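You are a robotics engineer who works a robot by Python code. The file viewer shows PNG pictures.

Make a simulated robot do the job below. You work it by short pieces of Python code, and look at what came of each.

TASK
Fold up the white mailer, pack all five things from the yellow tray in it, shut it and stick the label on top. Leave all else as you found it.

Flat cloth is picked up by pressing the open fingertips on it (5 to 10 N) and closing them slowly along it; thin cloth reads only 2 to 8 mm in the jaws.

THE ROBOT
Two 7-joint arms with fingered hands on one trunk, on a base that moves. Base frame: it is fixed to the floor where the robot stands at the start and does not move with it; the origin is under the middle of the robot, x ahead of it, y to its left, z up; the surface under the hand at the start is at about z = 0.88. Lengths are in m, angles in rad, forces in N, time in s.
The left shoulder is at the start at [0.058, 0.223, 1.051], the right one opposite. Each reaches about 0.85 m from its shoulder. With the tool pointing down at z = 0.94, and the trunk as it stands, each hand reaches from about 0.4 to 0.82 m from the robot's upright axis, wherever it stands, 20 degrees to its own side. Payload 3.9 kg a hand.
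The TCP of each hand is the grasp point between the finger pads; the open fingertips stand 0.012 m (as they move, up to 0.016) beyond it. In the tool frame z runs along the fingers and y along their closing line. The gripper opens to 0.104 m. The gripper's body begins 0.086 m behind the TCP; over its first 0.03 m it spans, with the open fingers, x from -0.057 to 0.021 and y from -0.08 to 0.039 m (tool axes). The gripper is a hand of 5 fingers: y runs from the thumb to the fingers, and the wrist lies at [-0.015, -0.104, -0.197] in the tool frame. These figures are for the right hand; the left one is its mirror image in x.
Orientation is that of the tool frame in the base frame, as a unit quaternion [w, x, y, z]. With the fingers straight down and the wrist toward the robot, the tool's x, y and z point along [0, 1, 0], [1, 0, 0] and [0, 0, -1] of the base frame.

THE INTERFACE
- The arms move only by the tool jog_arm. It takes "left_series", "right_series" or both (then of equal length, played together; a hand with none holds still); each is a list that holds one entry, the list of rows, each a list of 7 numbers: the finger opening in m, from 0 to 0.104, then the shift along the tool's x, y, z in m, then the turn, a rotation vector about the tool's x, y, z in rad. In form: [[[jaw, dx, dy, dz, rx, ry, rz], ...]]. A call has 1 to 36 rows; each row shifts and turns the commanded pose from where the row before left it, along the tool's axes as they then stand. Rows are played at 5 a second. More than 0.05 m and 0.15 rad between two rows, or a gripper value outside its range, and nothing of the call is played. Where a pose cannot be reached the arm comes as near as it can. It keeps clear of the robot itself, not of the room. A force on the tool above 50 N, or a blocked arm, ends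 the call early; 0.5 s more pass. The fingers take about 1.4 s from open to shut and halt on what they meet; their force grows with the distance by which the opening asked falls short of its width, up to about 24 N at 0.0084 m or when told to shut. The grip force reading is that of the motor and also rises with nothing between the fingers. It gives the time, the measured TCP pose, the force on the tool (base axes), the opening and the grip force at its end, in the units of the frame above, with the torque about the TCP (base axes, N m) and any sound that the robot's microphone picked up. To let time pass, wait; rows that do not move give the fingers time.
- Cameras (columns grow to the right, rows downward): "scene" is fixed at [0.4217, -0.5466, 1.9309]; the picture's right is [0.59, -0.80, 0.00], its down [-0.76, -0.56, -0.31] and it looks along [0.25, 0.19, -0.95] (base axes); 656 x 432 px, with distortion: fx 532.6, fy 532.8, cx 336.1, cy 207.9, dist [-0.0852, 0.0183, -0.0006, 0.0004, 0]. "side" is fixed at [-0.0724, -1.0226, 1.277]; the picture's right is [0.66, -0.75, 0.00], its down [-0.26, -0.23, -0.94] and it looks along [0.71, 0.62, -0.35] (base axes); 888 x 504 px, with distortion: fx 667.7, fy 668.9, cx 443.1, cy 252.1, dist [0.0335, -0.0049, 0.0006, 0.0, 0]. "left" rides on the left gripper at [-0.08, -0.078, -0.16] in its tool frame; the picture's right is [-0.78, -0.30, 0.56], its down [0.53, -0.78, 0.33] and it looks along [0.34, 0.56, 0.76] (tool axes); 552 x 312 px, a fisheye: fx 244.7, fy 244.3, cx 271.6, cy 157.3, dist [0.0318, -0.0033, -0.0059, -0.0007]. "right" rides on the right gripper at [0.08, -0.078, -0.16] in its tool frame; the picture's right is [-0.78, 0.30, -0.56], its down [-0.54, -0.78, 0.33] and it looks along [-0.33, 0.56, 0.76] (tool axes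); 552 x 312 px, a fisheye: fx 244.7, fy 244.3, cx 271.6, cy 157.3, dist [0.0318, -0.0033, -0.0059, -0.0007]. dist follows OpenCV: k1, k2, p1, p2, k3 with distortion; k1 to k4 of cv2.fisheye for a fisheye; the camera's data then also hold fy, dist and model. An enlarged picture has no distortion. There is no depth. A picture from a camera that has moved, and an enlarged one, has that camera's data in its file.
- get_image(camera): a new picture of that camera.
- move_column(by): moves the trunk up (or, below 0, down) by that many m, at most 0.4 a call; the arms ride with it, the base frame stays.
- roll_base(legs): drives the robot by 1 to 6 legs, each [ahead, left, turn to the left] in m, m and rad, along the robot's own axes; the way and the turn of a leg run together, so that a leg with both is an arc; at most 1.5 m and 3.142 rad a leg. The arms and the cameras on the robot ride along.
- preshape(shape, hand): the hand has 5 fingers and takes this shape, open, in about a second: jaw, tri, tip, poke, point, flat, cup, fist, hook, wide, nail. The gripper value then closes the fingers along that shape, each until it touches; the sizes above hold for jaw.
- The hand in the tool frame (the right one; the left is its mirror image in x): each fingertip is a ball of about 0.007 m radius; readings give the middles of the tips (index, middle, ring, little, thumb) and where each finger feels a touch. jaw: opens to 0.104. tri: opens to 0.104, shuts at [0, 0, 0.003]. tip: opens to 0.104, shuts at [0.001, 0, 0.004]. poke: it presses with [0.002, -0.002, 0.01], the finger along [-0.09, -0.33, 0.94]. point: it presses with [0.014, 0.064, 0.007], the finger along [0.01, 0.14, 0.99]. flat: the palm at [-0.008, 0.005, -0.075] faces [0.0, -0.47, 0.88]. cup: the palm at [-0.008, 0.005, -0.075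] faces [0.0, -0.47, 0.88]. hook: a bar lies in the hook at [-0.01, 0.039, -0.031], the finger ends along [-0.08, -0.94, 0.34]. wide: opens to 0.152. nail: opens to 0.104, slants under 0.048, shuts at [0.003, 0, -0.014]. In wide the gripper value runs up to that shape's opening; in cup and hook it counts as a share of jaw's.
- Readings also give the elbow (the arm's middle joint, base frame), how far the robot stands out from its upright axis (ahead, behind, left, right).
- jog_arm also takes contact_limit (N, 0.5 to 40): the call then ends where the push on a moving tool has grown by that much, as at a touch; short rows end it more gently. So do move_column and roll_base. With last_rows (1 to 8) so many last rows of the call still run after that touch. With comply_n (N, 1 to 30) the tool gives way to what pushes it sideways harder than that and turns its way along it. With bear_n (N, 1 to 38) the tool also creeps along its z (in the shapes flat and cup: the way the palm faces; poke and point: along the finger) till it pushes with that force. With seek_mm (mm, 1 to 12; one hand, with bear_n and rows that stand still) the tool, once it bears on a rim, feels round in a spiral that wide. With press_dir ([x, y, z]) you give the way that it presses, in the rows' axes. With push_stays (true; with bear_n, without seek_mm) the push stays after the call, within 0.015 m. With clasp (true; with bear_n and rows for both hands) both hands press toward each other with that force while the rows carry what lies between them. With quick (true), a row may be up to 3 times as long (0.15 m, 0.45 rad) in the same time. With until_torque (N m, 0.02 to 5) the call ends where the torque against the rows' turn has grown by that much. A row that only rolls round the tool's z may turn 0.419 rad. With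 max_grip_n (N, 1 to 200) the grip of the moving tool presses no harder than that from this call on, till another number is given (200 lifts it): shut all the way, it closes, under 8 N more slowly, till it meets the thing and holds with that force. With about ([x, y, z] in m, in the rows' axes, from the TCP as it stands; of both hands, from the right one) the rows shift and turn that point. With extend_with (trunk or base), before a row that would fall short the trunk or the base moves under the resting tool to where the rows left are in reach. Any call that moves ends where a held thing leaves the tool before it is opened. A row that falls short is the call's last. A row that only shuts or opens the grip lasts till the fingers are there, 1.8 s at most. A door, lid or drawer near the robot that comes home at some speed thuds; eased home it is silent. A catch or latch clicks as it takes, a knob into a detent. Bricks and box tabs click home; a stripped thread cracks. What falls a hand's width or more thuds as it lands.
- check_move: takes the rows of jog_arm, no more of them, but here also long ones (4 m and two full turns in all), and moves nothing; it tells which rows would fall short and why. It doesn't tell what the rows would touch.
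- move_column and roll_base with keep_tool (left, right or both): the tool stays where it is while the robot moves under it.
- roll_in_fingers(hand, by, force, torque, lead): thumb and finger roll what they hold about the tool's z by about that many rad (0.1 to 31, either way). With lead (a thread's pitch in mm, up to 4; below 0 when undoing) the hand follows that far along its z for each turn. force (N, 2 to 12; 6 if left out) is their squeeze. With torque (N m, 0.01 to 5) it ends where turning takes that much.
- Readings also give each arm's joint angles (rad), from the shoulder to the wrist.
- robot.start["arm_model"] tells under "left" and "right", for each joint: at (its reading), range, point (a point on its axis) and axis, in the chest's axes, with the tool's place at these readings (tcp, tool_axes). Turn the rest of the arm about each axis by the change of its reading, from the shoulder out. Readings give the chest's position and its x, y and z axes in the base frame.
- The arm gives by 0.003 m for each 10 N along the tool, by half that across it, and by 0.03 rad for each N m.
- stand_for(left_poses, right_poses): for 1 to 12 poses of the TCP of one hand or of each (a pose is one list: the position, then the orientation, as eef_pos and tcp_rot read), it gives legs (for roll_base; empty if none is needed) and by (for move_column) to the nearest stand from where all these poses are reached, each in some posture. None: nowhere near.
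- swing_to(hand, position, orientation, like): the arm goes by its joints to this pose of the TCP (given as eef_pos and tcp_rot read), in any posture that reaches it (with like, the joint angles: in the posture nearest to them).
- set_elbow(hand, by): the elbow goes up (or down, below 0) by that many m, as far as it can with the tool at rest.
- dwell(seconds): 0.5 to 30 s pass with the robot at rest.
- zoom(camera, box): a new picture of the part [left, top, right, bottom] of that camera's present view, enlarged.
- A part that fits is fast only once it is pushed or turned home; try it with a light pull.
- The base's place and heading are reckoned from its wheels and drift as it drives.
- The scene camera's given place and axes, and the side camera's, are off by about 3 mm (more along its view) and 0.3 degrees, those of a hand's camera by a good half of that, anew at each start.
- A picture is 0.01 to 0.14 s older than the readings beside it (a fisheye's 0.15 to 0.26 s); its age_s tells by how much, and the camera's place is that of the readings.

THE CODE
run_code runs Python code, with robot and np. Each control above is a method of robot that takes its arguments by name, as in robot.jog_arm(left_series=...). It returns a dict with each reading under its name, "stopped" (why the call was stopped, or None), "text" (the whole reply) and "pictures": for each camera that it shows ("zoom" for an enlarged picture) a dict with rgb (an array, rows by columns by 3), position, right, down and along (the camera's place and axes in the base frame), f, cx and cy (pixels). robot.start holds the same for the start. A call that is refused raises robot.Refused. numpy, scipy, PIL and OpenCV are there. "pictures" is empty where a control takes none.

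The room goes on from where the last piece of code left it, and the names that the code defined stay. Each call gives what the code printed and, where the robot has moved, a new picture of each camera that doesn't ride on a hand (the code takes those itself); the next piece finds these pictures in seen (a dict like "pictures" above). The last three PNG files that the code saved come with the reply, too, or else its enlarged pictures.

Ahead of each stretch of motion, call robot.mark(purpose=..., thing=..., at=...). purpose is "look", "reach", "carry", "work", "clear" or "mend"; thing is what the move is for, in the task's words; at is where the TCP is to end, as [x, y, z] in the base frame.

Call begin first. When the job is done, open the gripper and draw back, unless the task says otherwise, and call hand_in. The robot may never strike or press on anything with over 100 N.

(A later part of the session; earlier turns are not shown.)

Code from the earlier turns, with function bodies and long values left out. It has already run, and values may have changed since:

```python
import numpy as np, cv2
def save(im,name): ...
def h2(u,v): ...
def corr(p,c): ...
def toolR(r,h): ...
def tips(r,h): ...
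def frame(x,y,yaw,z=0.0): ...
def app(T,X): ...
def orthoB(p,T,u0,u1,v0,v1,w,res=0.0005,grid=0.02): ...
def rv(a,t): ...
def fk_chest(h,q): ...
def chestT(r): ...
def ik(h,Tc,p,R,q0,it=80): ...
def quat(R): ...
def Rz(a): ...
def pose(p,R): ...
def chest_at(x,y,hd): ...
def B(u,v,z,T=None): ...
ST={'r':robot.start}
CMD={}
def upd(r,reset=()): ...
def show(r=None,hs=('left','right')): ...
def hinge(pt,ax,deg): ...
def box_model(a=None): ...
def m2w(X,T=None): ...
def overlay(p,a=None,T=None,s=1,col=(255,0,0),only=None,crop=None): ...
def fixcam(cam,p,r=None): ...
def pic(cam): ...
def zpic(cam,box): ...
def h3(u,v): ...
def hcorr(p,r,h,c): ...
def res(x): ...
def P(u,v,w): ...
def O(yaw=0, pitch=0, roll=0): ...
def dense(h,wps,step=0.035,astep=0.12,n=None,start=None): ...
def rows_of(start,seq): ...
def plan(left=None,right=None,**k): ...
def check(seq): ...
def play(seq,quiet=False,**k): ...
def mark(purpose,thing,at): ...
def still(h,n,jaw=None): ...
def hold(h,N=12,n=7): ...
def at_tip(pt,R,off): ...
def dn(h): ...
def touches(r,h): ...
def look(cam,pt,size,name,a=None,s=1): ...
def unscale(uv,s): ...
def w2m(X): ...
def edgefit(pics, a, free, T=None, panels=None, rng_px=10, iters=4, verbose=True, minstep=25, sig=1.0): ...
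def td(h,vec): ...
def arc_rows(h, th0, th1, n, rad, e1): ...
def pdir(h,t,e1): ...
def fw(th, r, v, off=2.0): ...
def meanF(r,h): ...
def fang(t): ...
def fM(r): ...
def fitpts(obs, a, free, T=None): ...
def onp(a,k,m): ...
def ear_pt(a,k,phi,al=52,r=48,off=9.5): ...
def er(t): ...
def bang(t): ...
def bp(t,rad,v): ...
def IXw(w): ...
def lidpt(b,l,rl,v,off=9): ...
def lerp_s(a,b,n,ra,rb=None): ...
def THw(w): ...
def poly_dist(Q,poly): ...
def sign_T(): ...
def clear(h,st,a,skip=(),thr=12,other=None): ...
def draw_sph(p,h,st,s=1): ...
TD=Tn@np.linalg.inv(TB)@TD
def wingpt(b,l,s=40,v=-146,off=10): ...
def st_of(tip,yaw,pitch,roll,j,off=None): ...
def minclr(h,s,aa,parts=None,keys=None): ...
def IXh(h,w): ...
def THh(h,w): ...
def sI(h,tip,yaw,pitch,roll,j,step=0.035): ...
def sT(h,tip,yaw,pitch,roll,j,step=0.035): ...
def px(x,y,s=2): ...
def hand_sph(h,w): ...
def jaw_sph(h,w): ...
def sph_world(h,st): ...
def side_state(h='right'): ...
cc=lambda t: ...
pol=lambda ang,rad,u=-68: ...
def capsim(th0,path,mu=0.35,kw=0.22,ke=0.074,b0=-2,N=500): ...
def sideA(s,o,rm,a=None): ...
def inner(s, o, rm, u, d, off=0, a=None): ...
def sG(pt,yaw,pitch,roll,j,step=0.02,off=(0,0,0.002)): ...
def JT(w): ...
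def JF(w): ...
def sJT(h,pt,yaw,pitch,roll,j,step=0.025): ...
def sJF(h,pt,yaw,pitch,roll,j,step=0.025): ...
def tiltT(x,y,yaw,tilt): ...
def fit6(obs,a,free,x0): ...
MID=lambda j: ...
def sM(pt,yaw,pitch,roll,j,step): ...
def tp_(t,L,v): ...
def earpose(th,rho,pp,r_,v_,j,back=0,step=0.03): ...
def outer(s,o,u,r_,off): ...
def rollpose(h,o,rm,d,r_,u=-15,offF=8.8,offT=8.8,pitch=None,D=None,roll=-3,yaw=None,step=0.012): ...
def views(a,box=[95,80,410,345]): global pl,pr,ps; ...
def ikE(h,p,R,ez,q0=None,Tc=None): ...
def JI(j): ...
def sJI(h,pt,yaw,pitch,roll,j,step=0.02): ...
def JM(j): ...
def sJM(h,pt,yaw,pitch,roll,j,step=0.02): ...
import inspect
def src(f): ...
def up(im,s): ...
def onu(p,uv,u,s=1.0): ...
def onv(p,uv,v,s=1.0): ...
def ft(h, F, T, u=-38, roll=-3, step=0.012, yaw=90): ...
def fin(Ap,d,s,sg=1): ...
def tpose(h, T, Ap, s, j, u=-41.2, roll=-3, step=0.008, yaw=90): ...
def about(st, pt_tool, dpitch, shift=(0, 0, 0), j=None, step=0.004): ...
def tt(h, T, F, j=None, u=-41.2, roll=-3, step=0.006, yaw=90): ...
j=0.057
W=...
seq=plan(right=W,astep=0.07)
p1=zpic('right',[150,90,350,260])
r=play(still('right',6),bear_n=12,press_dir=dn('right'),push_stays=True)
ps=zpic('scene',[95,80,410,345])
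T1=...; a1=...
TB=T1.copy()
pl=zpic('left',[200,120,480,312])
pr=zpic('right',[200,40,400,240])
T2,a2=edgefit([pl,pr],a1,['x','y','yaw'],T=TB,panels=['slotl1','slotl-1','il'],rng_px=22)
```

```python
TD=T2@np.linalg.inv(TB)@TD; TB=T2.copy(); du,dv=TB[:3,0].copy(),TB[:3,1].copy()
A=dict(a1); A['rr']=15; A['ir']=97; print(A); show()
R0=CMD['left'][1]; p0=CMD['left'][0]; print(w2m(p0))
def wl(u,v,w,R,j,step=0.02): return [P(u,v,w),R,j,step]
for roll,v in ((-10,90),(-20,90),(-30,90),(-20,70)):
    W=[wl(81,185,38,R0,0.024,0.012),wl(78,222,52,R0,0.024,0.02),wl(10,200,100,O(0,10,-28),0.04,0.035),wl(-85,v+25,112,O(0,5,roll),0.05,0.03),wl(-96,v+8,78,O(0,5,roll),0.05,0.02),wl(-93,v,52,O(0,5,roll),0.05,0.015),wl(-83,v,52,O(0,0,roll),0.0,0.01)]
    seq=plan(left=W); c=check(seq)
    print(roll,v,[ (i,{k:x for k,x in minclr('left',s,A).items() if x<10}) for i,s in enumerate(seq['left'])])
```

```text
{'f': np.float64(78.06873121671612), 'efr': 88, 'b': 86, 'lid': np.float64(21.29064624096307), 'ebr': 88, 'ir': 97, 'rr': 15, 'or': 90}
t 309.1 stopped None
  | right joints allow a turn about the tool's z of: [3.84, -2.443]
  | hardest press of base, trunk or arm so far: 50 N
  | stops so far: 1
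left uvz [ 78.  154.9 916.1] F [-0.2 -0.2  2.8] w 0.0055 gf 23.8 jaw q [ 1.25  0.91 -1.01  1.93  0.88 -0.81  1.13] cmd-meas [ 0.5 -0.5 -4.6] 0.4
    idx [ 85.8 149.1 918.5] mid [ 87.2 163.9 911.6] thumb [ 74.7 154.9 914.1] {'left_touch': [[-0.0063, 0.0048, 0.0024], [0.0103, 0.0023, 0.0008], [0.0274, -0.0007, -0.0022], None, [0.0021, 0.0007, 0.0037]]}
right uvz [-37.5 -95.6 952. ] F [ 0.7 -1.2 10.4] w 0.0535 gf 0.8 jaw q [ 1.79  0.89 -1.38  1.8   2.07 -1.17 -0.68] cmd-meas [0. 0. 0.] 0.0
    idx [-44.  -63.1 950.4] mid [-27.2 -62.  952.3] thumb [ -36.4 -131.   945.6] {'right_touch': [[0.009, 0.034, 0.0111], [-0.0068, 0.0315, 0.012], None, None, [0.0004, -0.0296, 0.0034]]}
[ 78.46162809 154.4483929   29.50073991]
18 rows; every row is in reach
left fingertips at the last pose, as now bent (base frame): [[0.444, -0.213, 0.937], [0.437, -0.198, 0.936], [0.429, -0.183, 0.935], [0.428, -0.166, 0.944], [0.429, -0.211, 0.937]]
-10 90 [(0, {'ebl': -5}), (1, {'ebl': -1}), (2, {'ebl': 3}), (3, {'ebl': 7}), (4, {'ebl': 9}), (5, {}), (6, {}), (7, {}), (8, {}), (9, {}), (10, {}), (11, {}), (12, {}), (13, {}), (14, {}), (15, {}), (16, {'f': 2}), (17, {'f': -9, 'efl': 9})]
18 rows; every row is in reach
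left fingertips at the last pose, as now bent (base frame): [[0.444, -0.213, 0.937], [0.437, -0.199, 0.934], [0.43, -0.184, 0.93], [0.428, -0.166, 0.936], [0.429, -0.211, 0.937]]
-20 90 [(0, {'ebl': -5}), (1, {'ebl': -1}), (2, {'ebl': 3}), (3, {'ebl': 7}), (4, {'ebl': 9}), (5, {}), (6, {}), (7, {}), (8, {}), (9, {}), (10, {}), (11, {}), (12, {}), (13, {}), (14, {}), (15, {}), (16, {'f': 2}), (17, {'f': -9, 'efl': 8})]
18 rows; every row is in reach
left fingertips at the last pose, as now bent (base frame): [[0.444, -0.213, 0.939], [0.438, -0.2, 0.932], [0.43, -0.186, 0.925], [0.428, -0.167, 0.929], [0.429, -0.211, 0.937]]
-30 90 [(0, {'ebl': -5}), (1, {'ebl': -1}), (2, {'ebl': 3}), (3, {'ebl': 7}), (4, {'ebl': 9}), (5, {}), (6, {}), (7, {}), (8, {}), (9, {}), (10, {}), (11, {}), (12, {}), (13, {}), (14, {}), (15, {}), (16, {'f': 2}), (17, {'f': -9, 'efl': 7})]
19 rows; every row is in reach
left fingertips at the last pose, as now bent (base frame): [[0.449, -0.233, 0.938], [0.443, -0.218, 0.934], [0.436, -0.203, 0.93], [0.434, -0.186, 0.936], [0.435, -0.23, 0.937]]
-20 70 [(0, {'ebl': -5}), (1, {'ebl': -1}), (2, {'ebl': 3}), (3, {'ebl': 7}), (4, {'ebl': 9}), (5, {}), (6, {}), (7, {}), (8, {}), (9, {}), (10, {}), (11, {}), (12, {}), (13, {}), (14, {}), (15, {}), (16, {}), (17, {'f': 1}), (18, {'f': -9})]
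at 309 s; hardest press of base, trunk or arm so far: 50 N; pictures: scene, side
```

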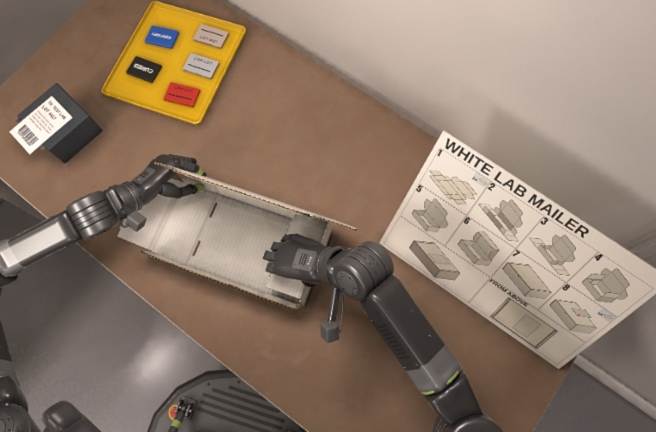

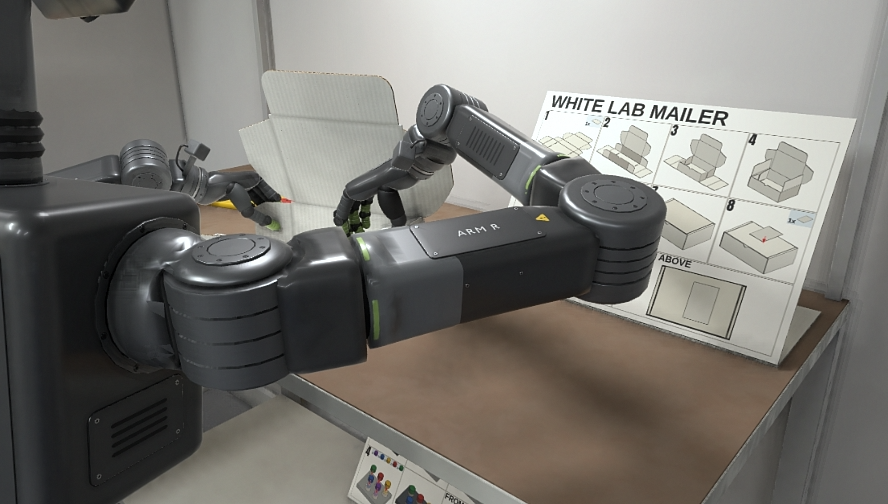

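```python
w=[CMD['right'][0]+0.0022*dv,CMD['right'][1],CMD['right'][2],0.0008]
seq=plan(right=[w]); seq['right']+=[seq['right'][-1]]*3
r=play(seq,bear_n=13,press_dir=dn('right'),push_stays=True,quiet=True)
print(r['stopped'],touches(r,'right'),TB[:3,:3].T@r['right_mean force'],TB[:3,:3].T@r['left_mean force'],r['right_gripper_force'])
def fitlid(free=('b','lid'),name='a.png'):
    global ps,pl
    ps=zpic('scene',[95,80,410,345]); pl=pic('left')
    return ps,pl
pl0=zpic('left',[200,100,400,260])
mark('clear','back wall of the mailer',CMD['left'][0])
CMD_l=[CMD['left'][0]+np.array([0,0,0.003])+0.001*du,CMD['left'][1],0.02]
r=play({'left':[CMD_l]*7}); print(touches(r,'left'),touches(r,'right'),TB[:3,:3].T@r['right_mean force'],TB[:3,:3].T@r['left_mean force'])
pl1=zpic('left',[200,100,400,260]); save(np.hstack([overlay(pl0,A),overlay(pl1,A)]),'b.png')
p3=look('scene',P(75,-115,70),30,'c.png',s=1.4)
```

```text
None {'idx': [-46.6, -59.1, 58.8], 'mid': [-30.3, -60.1, 58.7], 'th': [-36.2, -124.7, 59.7]} [ 0.41925193 -1.76556728 12.3       ] [-0.48486482 -0.29275605  2.58      ] 0.6
t 311.9 stopped None
  | left joints allow a turn about the tool's z of: [0.349, -2.269]
  | hardest press of base, trunk or arm so far: 50 N
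  | stops so far: 1
left uvz [ 79.  155.  919.3] F [-0.9 -0.2  0.3] w 0.019 gf 0.0 jaw q [ 1.26  0.9  -1.    1.92  0.89 -0.82  1.13] cmd-meas [ 0.5 -0.6 -4.8] 0.4
    idx [ 95.3 148.3 924.4] mid [ 97.9 162.6 915.8] thumb [ 61.9 153.1 912. ] {}
{} {'idx': [-46.8, -59.1, 58.7], 'mid': [-31.3, -60.7, 59.3], 'th': [-35.8, -125.5, 60.1]} [-0.07058343 -2.31789085 12.24      ] [-0.13039755 -0.19051635 -0.4       ]
at 312 s; hardest press of base, trunk or arm so far: 50 N; pictures: scene, side, b.png, c.png
```

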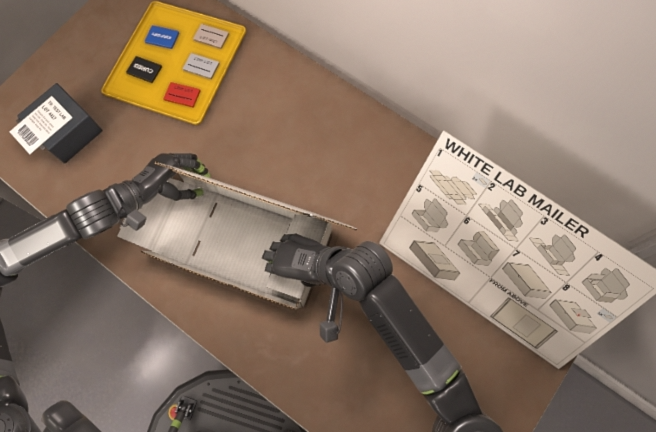

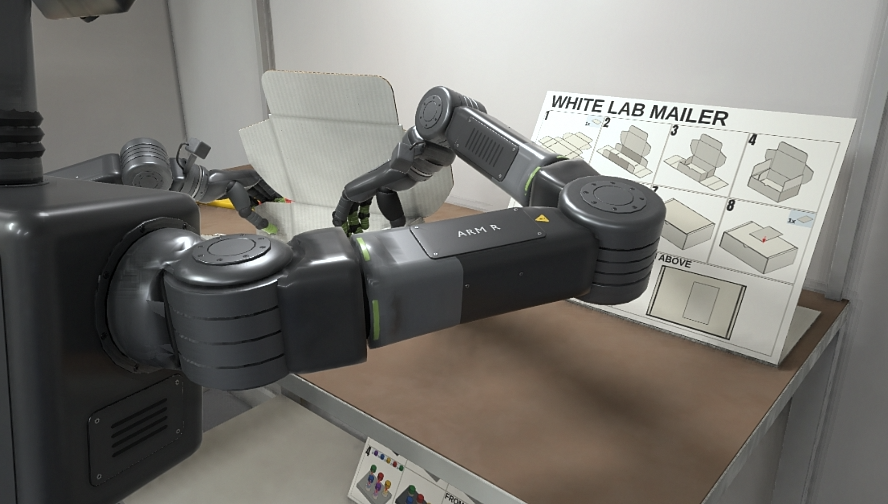

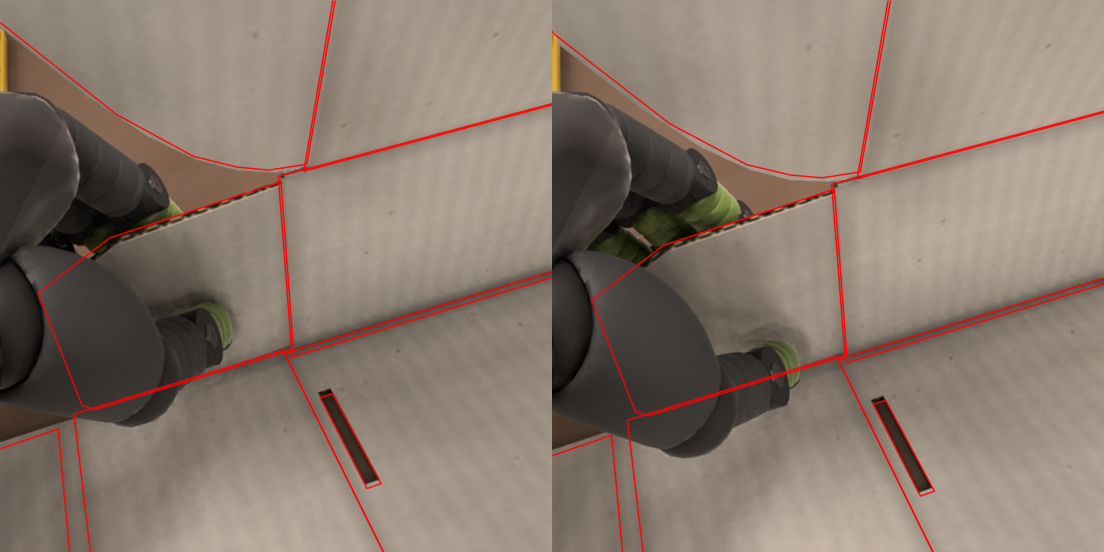

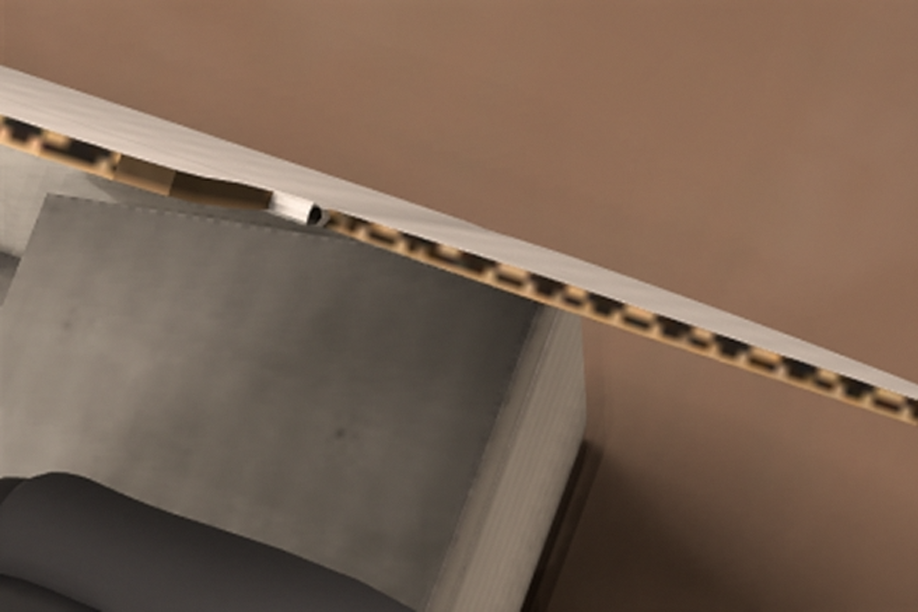

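```python
upd(ST['r'],['left']); CMD['left'][2]=0.02
R0=CMD['left'][1]; v=70; roll=-15
W=[wl(80,187,42,R0,0.024,0.014),wl(77,222,56,R0,0.024,0.022),wl(10,200,102,O(0,12,-26),0.04,0.04),wl(-88,v+25,110,O(0,10,roll),0.045,0.035),wl(-98,v+7,78,O(0,10,roll),0.045,0.022),wl(-92.8,v,52,O(0,10,roll),0.03,0.014)]
seq=plan(left=W); c=check(seq); assert 'every row' in c['text']
print([(i,{k:x for k,x in minclr('left',s,A).items() if x<8}) for i,s in enumerate(seq['left'])])
mark('reach','front wall of the mailer',seq['left'][-1][0])
e=seq['left'][-1]; seq['left']+=[[e[0],e[1],0.0]]*4
r=play(seq); print(touches(r,'left'),touches(r,'right'),TB[:3,:3].T@r['right_mean force'],TB[:3,:3].T@r['left_mean force'])
ps=zpic('scene',[95,80,410,345]); pl=pic('left')
T1,a1=edgefit([ps],A,['x','y','yaw','f','lid'],panels=['slotl1','slotl-1','il','f','efl','lid','tuck','wl','wr'],rng_px=10)
save(overlay(ps,a1,T=T1,s=2),'a.png'); save(overlay(pl,a1,T=T1,s=2),'b.png')
```

```text
14 rows; every row is in reach
left fingertips at the last pose, as now bent (base frame): [[0.449, -0.235, 0.934], [0.445, -0.219, 0.93], [0.441, -0.203, 0.93], [0.436, -0.186, 0.937], [0.415, -0.239, 0.927]]
[(0, {'ebl': 0}), (1, {'ebl': 1}), (2, {'ebl': 4}), (3, {}), (4, {}), (5, {}), (6, {}), (7, {}), (8, {}), (9, {}), (10, {}), (11, {}), (12, {}), (13, {})]
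t 317.4 stopped None
  | left joints allow a turn about the tool's z of: [4.538, -1.222]
  | hardest press of base, trunk or arm so far: 50 N
  | stops so far: 1
left uvz [-94.1  70.6 933.8] F [ 2.3 -1.6 -0.1] w 0.0 gf 23.6 jaw q [ 1.58  0.67 -1.2   2.44  0.84 -1.65  1.63] cmd-meas [ 1.3 -0.6  0.2] 0.6
    idx [-88.3  64.7 932. ] mid [-87.1  79.7 928.5] thumb [-100.4   70.   929.1] {'left_touch': [[-0.005, 0.0007, 0.005], [0.0106, 0.0007, 0.0041], [0.0271, 0.0005, 0.0011], [0.0433, -0.0002, -0.0112], [-0.0004, -0.0022, 0.0023]]}
{'idx': [-92.8, 64.5, 48.5], 'mid': [-92.1, 79.7, 45.3], 'ring': [-91.9, 96.4, 43.8], 'lit': [-93.8, 115.3, 51.2], 'th': [-95.9, 69.6, 49.3]} {'idx': [-46.5, -59.5, 56.9], 'mid': [-31.8, -59.9, 57.6], 'th': [-36.8, -125.0, 58.5]} [-0.4022154  -1.26788121 12.47      ] [ 1.91453362 -0.23121639  0.57      ]
{'x': 0.5392, 'y': -0.2742, 'yaw': 16.799, 'f': 78.7583, 'lid': 20.9574} n 294 inl 253 med 0.61
at 317 s; hardest press of base, trunk or arm so far: 50 N; pictures: scene, side, a.png, b.png
```

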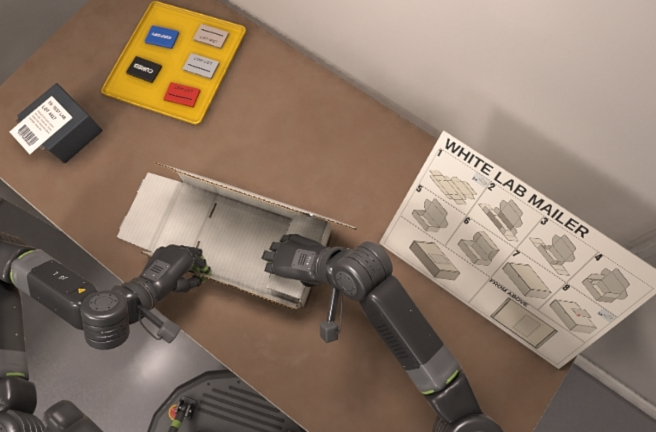

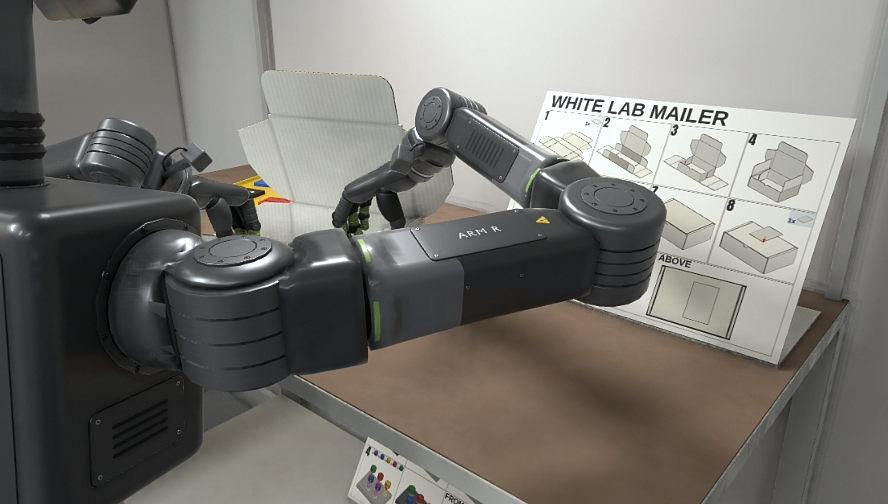

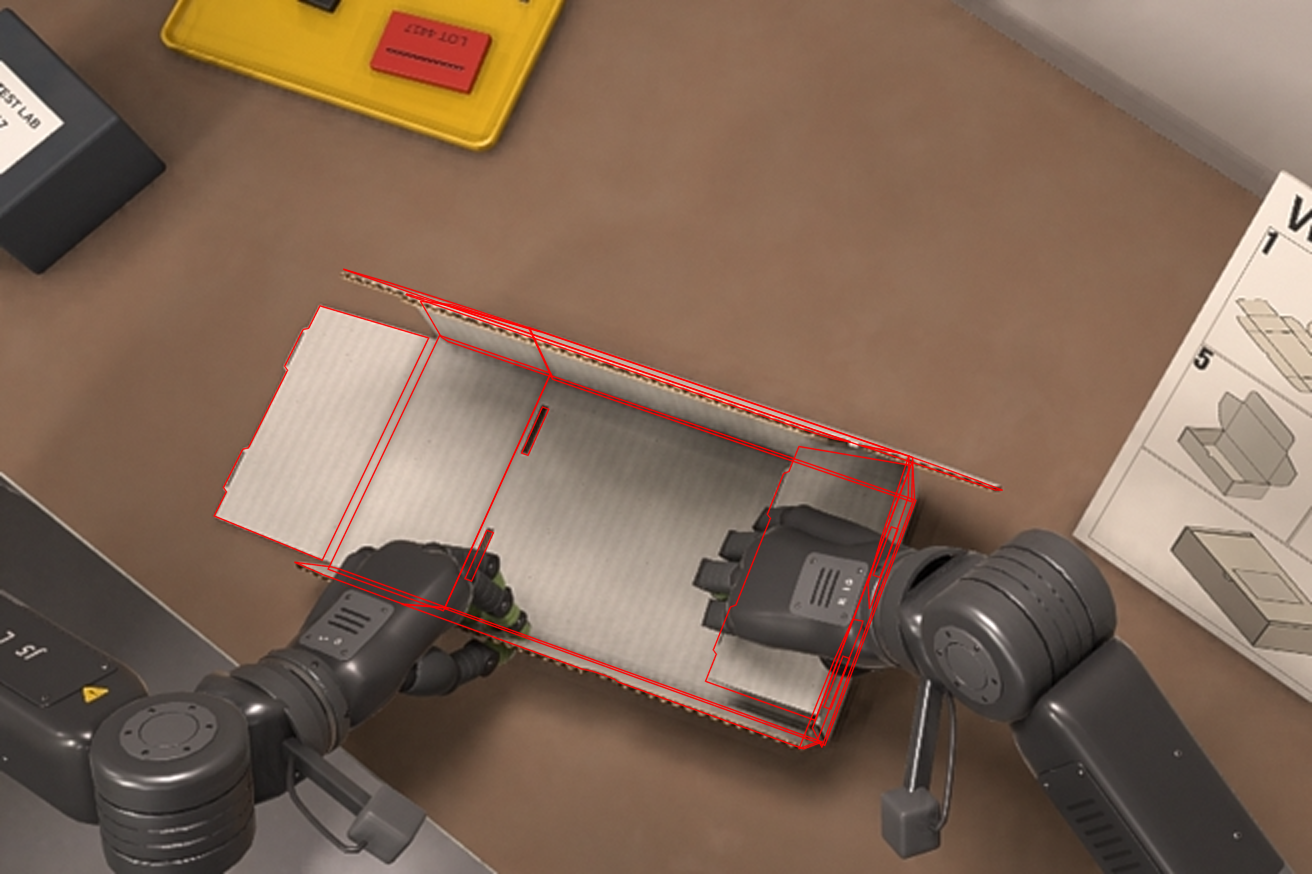

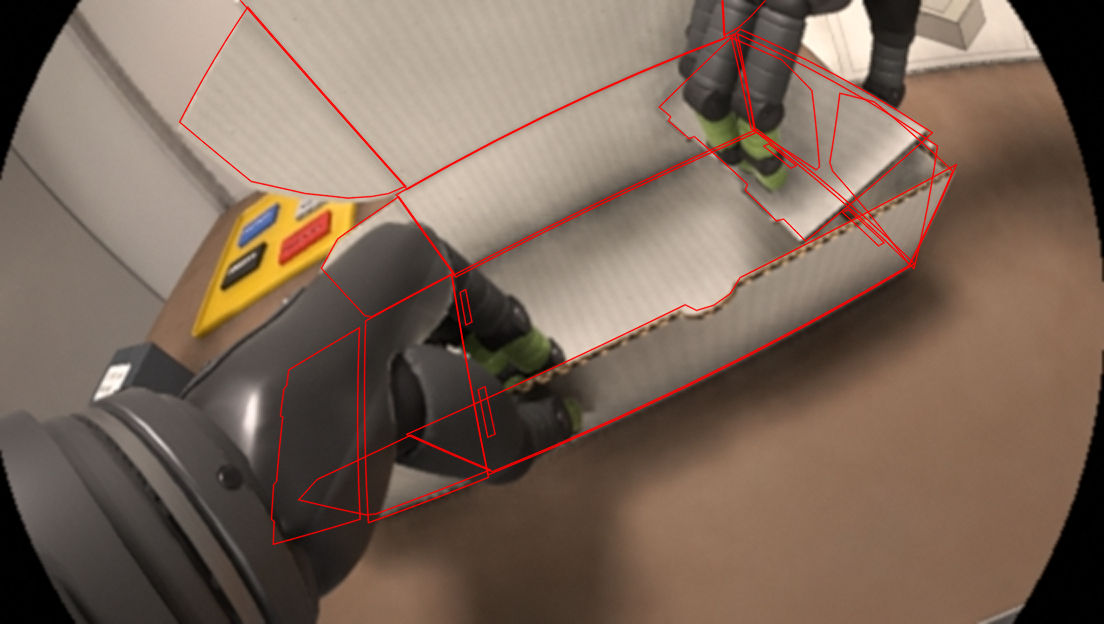

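```python
r=upd(ST['r'],['right']); j=0.057; CMD['right'][2]=j
print(w2m(tips(r,'right'))[[0,1,4]].round(1).tolist(), r['right_fingertips'])
CMD['right'][0]=CMD['right'][0]+np.array([0,0,-0.0046])
st=CMD['right']; thp=[0,-(j/2+0.0075),0.003]
w1=about(st,thp,5,(0,2.5,4.6),step=0.003)
w2=[w1[0]-0.0015*dv+np.array([0,0,0.001]),w1[1],0.048,0.001]
print('F',w2m(w2[0]+w2[1]@JF(0.048)),'T',w2m(w2[0]+w2[1]@JT(0.048)))
seq=plan(right=[w1],astep=0.04); seq['right']+=[w2[:3]]*5; print(len(seq['right']))
mark('mend','right side wall of the mailer',w2[0])
r=play(seq,bear_n=4,press_dir=td('right',dv),push_stays=True)
print(touches(r,'right'),TB[:3,:3].T@r['right_mean force'],TB[:3,:3].T@r['left_mean force'],r['right_fingertips'])
pl=pic('left'); save(overlay(pl,a1,T=T1,s=2),'b.png')
```

```text
[[-44.6, -61.0, 63.8], [-27.5, -59.3, 66.2], [-36.8, -131.1, 59.8]] [[0.0059, 0.0328, 0.0042], [-0.0113, 0.0343, 0.0029], [-0.0283, 0.0283, -0.0005], [-0.0417, 0.0297, -0.0119], [0.0, -0.0375, 0.0019]]
F [-35.98545223 -62.24323842  71.63563194] T [ -36.9730109  -124.03632666   60.62749977]
8
t 319.6 stopped None
  | right joints allow a turn about the tool's z of: [3.316, -2.443]
  | hardest press of base, trunk or arm so far: 50 N
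  | stops so far: 1
right uvz [-35.6 -93.7 947.7] F [ 1.7 -5.7 -0.5] w 0.0456 gf 2.2 jaw q [ 1.75  0.91 -1.35  1.8   2.1  -1.13 -0.73] cmd-meas [0. 0. 0.] 0.0
    idx [-42.1 -66.2 948.4] mid [-25.  -63.5 949. ] thumb [ -32.9 -126.3  940.1] {'right_touch': [[0.007, 0.0249, 0.0084], None, None, None, [-0.001, -0.0287, 0.0039]]}
{'idx': [-43.0, -67.9, 61.0], 'th': [-33.5, -121.4, 57.4]} [ 1.89433399 -4.46479548 -0.12      ] [-1.59847887  4.30271604  0.42      ] [[0.0058, 0.0275, 0.0034], [-0.0114, 0.0297, 0.0041], [-0.0274, 0.0264, -0.0001], [-0.0416, 0.0278, -0.0124], [-0.0015, -0.0335, 0.0024]]
at 320 s; hardest press of base, trunk or arm so far: 50 N; pictures: scene, side, b.png
```

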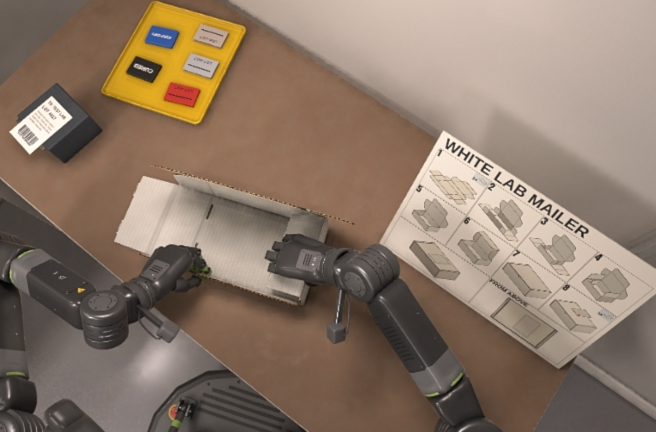

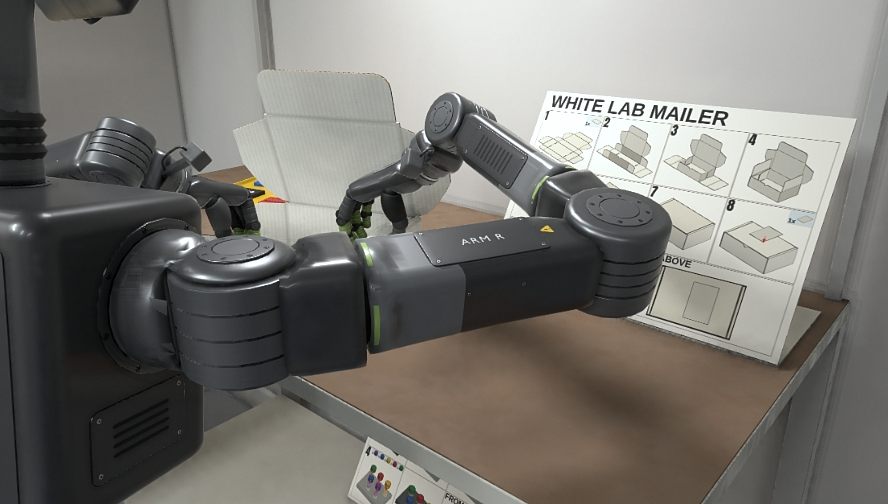

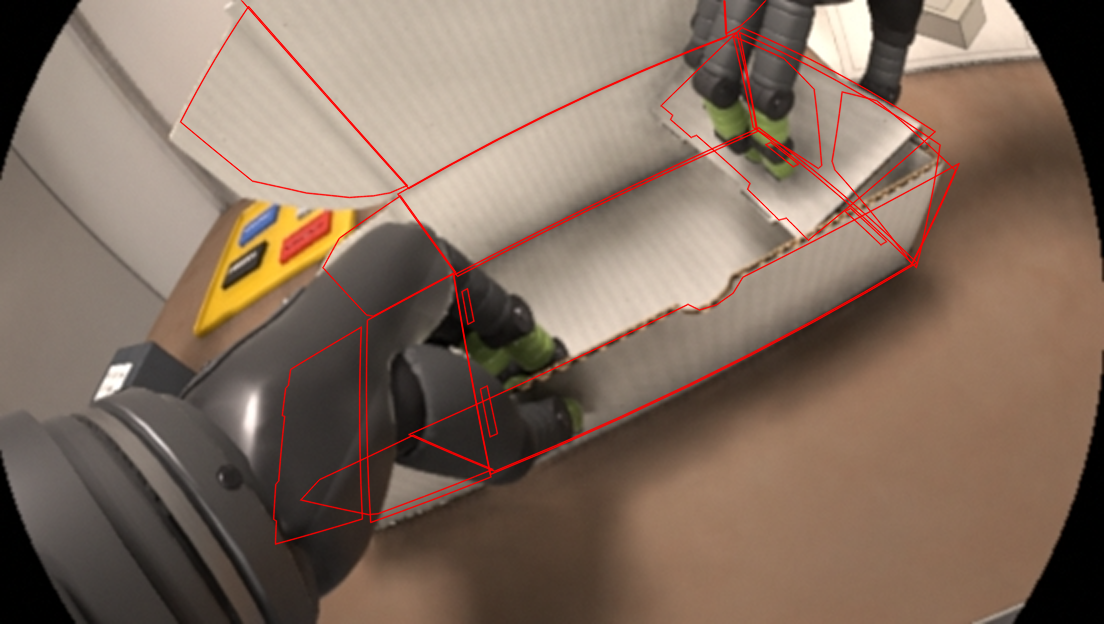

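```python
def refit(a,free=('x','y','yaw','f','lid'),pan=('slotl1','slotl-1','il','f','efl','lid','tuck','wl','wr'),rng=12,setTB=True):
    global TB,du,dv,ps
    ps=zpic('scene',[95,80,410,345])
    T,_=edgefit([ps],a,['x','y','yaw'],panels=[k for k in pan if k.startswith('slot') or k=='il'],rng_px=rng+6,verbose=False)
    T,a=edgefit([ps],a,list(free),T=T,panels=list(pan),rng_px=rng)
    if setTB: TB=T.copy(); du,dv=TB[:3,0].copy(),TB[:3,1].copy()
    return a
A=refit(A)
pl=pic('left'); pr=zpic('right',[170,110,340,250])
save(overlay(ps,A,s=2),'a.png'); save(overlay(pl,A,s=2),'b.png'); save(overlay(pr,A,s=2),'c.png'); show()
```

```text
{'x': 0.5393, 'y': -0.2701, 'yaw': 19.2069, 'f': 79.4557, 'lid': 22.5609} n 167 inl 148 med 0.45
t 319.6 stopped None
  | right joints allow a turn about the tool's z of: [3.316, -2.443]
  | hardest press of base, trunk or arm so far: 50 N
  | stops so far: 1
left uvz [-92.   72.3 934.2] F [-0.7  5.6  1.5] w 0.0 gf 24.1 jaw q [ 1.58  0.67 -1.2   2.44  0.85 -1.65  1.63] cmd-meas [ 2.  -2.5 -0.2] 0.4
    idx [-87.5  62.9 933. ] mid [-85.6  83.2 928.3] thumb [-98.3  72.  929.6] {'left_touch': [[-0.0072, 0.0011, 0.0046], [0.0109, 0.0004, 0.0034], [0.0273, -0.0014, 0.0002], [0.0422, -0.0006, -0.0127], [-0.0002, -0.0026, 0.0034]]}
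right uvz [-40.  -96.2 947.7] F [ 1.5 -5.8 -0.5] w 0.0456 gf 2.2 jaw q [ 1.75  0.91 -1.35  1.8   2.1  -1.13 -0.73] cmd-meas [0. 0. 0.] 0.0
    idx [-45.3 -68.4 948.4] mid [-28.  -66.5 949. ] thumb [ -38.7 -128.9  940.1] {'right_touch': [[0.007, 0.0249, 0.0084], None, None, None, [-0.001, -0.0287, 0.0039]]}
at 320 s; hardest press of base, trunk or arm so far: 50 N; pictures: a.png, b.png, c.png
```

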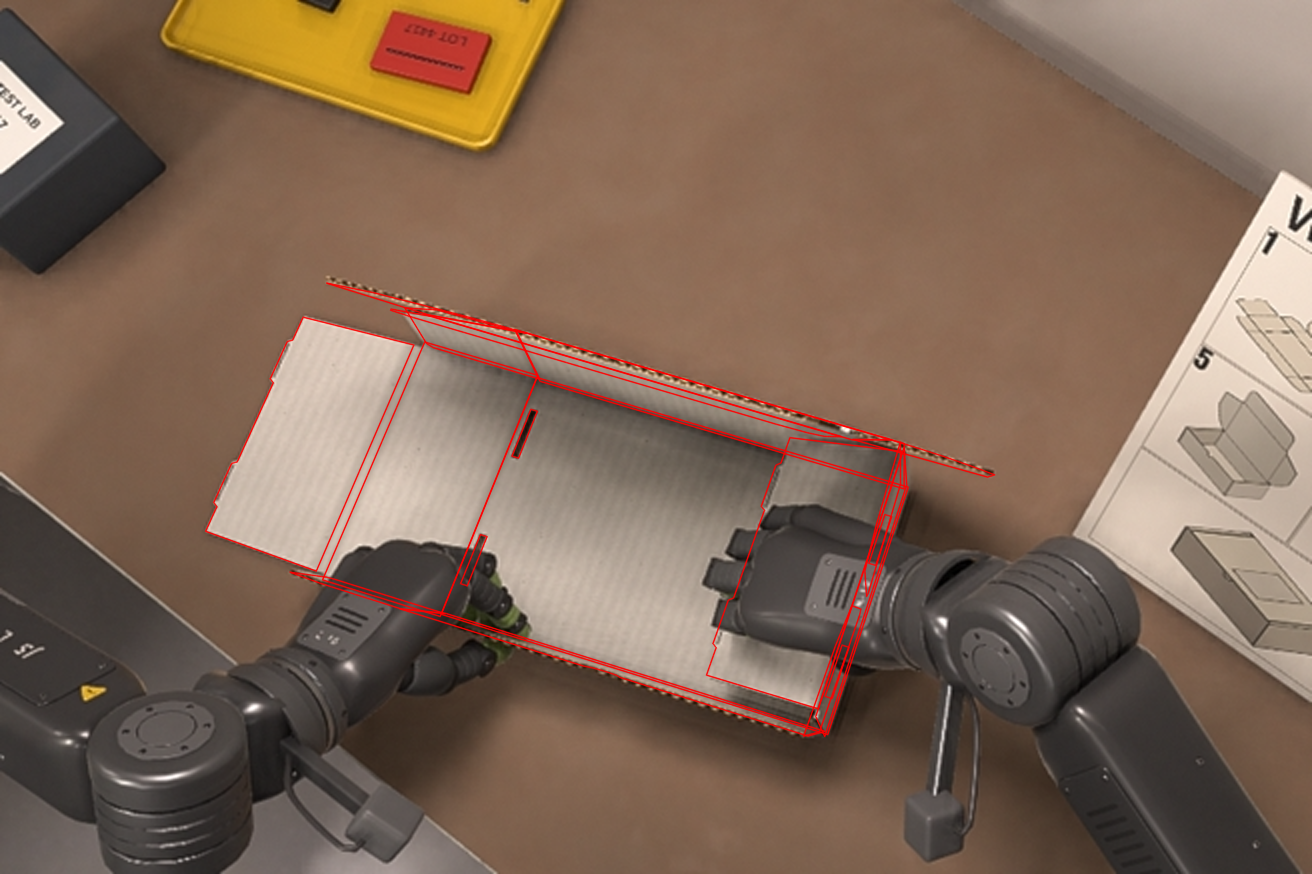

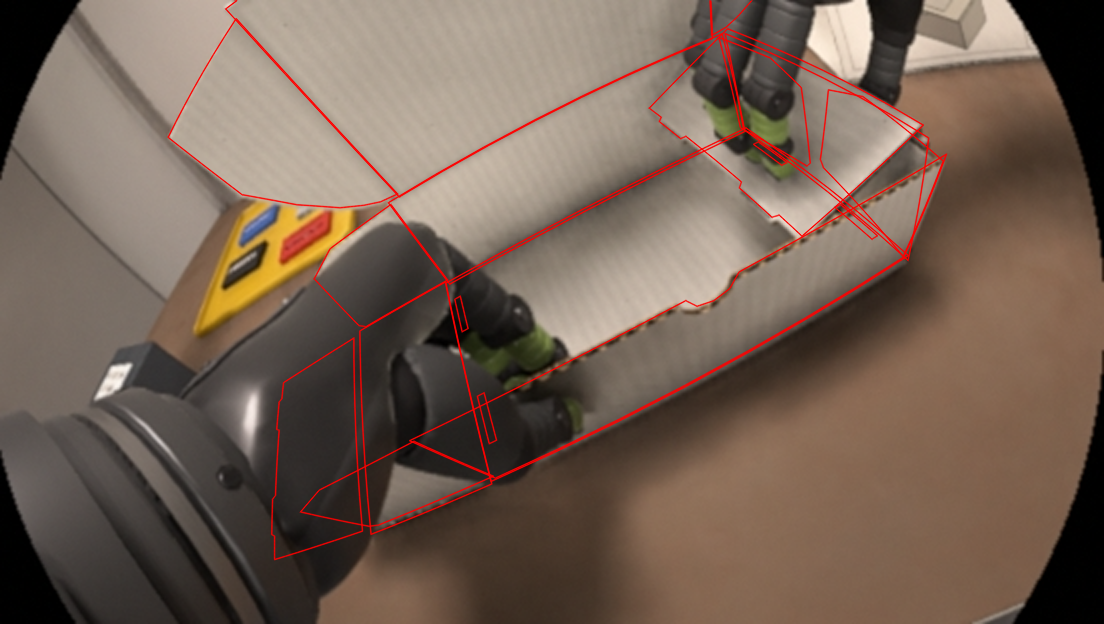

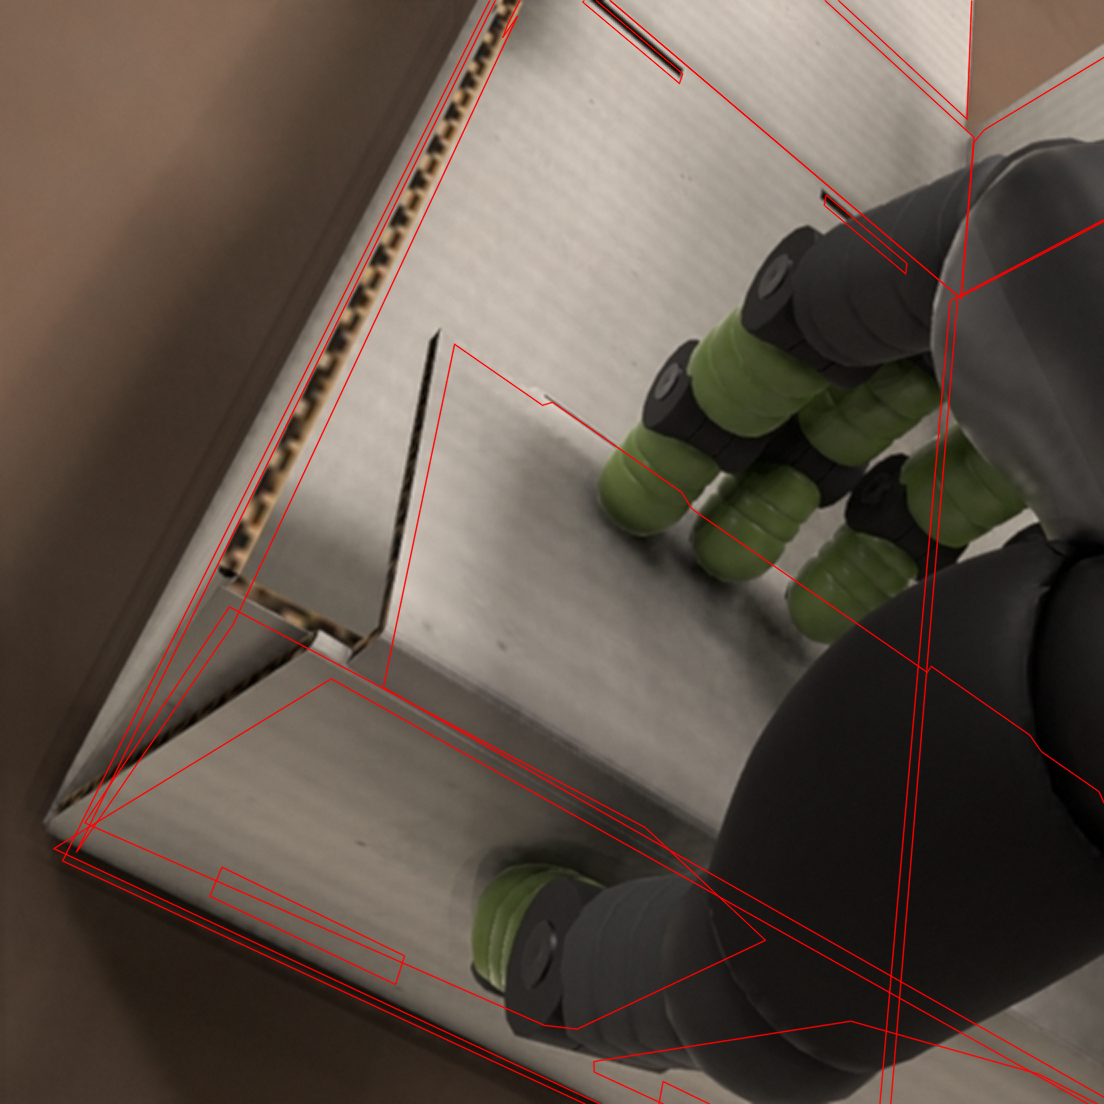

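```python
st=CMD['left']
Rt=TB[:3,:3]@rv([0,1,0],np.radians(8.5))@TB[:3,:3].T
w=[st[0]+0.0068*du+np.array([0,0,0.001]),Rt@st[1],0.0,0.0014]
print(np.round(TB[:3,:3].T@w[1],2),w2m(w[0]))
seq=plan(left=[w]); seq['left']+=[seq['left'][-1]]*2
mark('work','front wall of the mailer',w[0])
r=play(seq,bear_n=10,press_dir=dn('left'),push_stays=True)
print(touches(r,'left'),touches(r,'right'),TB[:3,:3].T@r['right_mean force'],TB[:3,:3].T@r['left_mean force'])
A['f']=86; A=refit(A)
pl=pic('left'); pr=zpic('right',[170,110,340,250])
save(overlay(ps,A,s=2),'a.png'); save(overlay(pl,A,s=2),'b.png'); save(cv2.resize(pr['rgb'],None,fx=1.6,fy=1.6,interpolation=cv2.INTER_CUBIC),'c.png'); show()
```

```text
[[ 0.05  1.    0.01]
 [ 0.96 -0.04 -0.27]
 [-0.26  0.03 -0.96]] [-83.22478119  69.80255076  53.        ]
t 321.5 stopped None
  | left joints allow a turn about the tool's z of: [4.363, -1.571]
  | hardest press of base, trunk or arm so far: 50 N
  | stops so far: 1
left uvz [-83.8  72.4 933. ] F [-2.4  4.  10.9] w 0.0 gf 24.6 jaw q [ 1.58  0.66 -1.15  2.33  1.02 -1.63  1.57] cmd-meas [0. 0. 0.] 0.0
    idx [-80.1  64.5 930.7] mid [-77.7  81.8 927. ] thumb [-91.3  70.6 930. ] {'left_touch': [[-0.0078, 0.0003, 0.0045], [0.0109, -0.0004, 0.0025], [0.0271, 0.0, 0.0005], [0.0415, -0.0006, -0.0121], [-0.0006, -0.003, 0.0032]]}
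{'idx': [-83.9, 63.7, 48.7], 'mid': [-83.5, 82.3, 45.7], 'ring': [-82.2, 98.4, 43.4], 'lit': [-82.3, 115.6, 51.7], 'th': [-86.8, 71.1, 48.0]} {'idx': [-49.7, -65.6, 61.4], 'th': [-43.3, -125.0, 57.8]} [ 0.72419841 -3.75739759  0.84      ] [-2.54657925  3.93691937 10.94      ]
{'x': 0.5434, 'y': -0.2692, 'yaw': 20.0416, 'f': 81.2517, 'lid': 20.309} n 167 inl 119 med 0.63
t 321.5 stopped None
  | left joints allow a turn about the tool's z of: [4.363, -1.571]
  | hardest press of base, trunk or arm so far: 50 N
  | stops so far: 1
left uvz [-86.9  74.2 933. ] F [-2.4  4.1 10.9] w 0.0 gf 24.6 jaw q [ 1.58  0.66 -1.15  2.33  1.02 -1.63  1.57] cmd-meas [0. 0. 0.] 0.0
    idx [-83.3  66.3 930.7] mid [-80.7  83.6 927. ] thumb [-94.4  72.5 930. ] {'left_touch': [[-0.0078, 0.0003, 0.0045], [0.0109, -0.0004, 0.0025], [0.0271, 0.0, 0.0005], [0.0415, -0.0006, -0.0121], [-0.0006, -0.003, 0.0032]]}
right uvz [-48.7 -94.3 948.6] F [ 1.4 -4.2  0.9] w 0.0489 gf 5.6 jaw q [ 1.75  0.91 -1.35  1.8   2.1  -1.13 -0.73] cmd-meas [ 3.2 -0.8 -0.9] 0.0
    idx [-53.7 -65.  948. ] mid [-36.9 -63.5 949.6] thumb [ -49.4 -129.4  939.1] {'right_touch': [[0.0073, 0.0286, 0.0095], None, None, None, [0.0, -0.0305, 0.004]]}
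at 322 s; hardest press of base, trunk or arm so far: 50 N; pictures: scene, side, a.png, b.png, c.png
```

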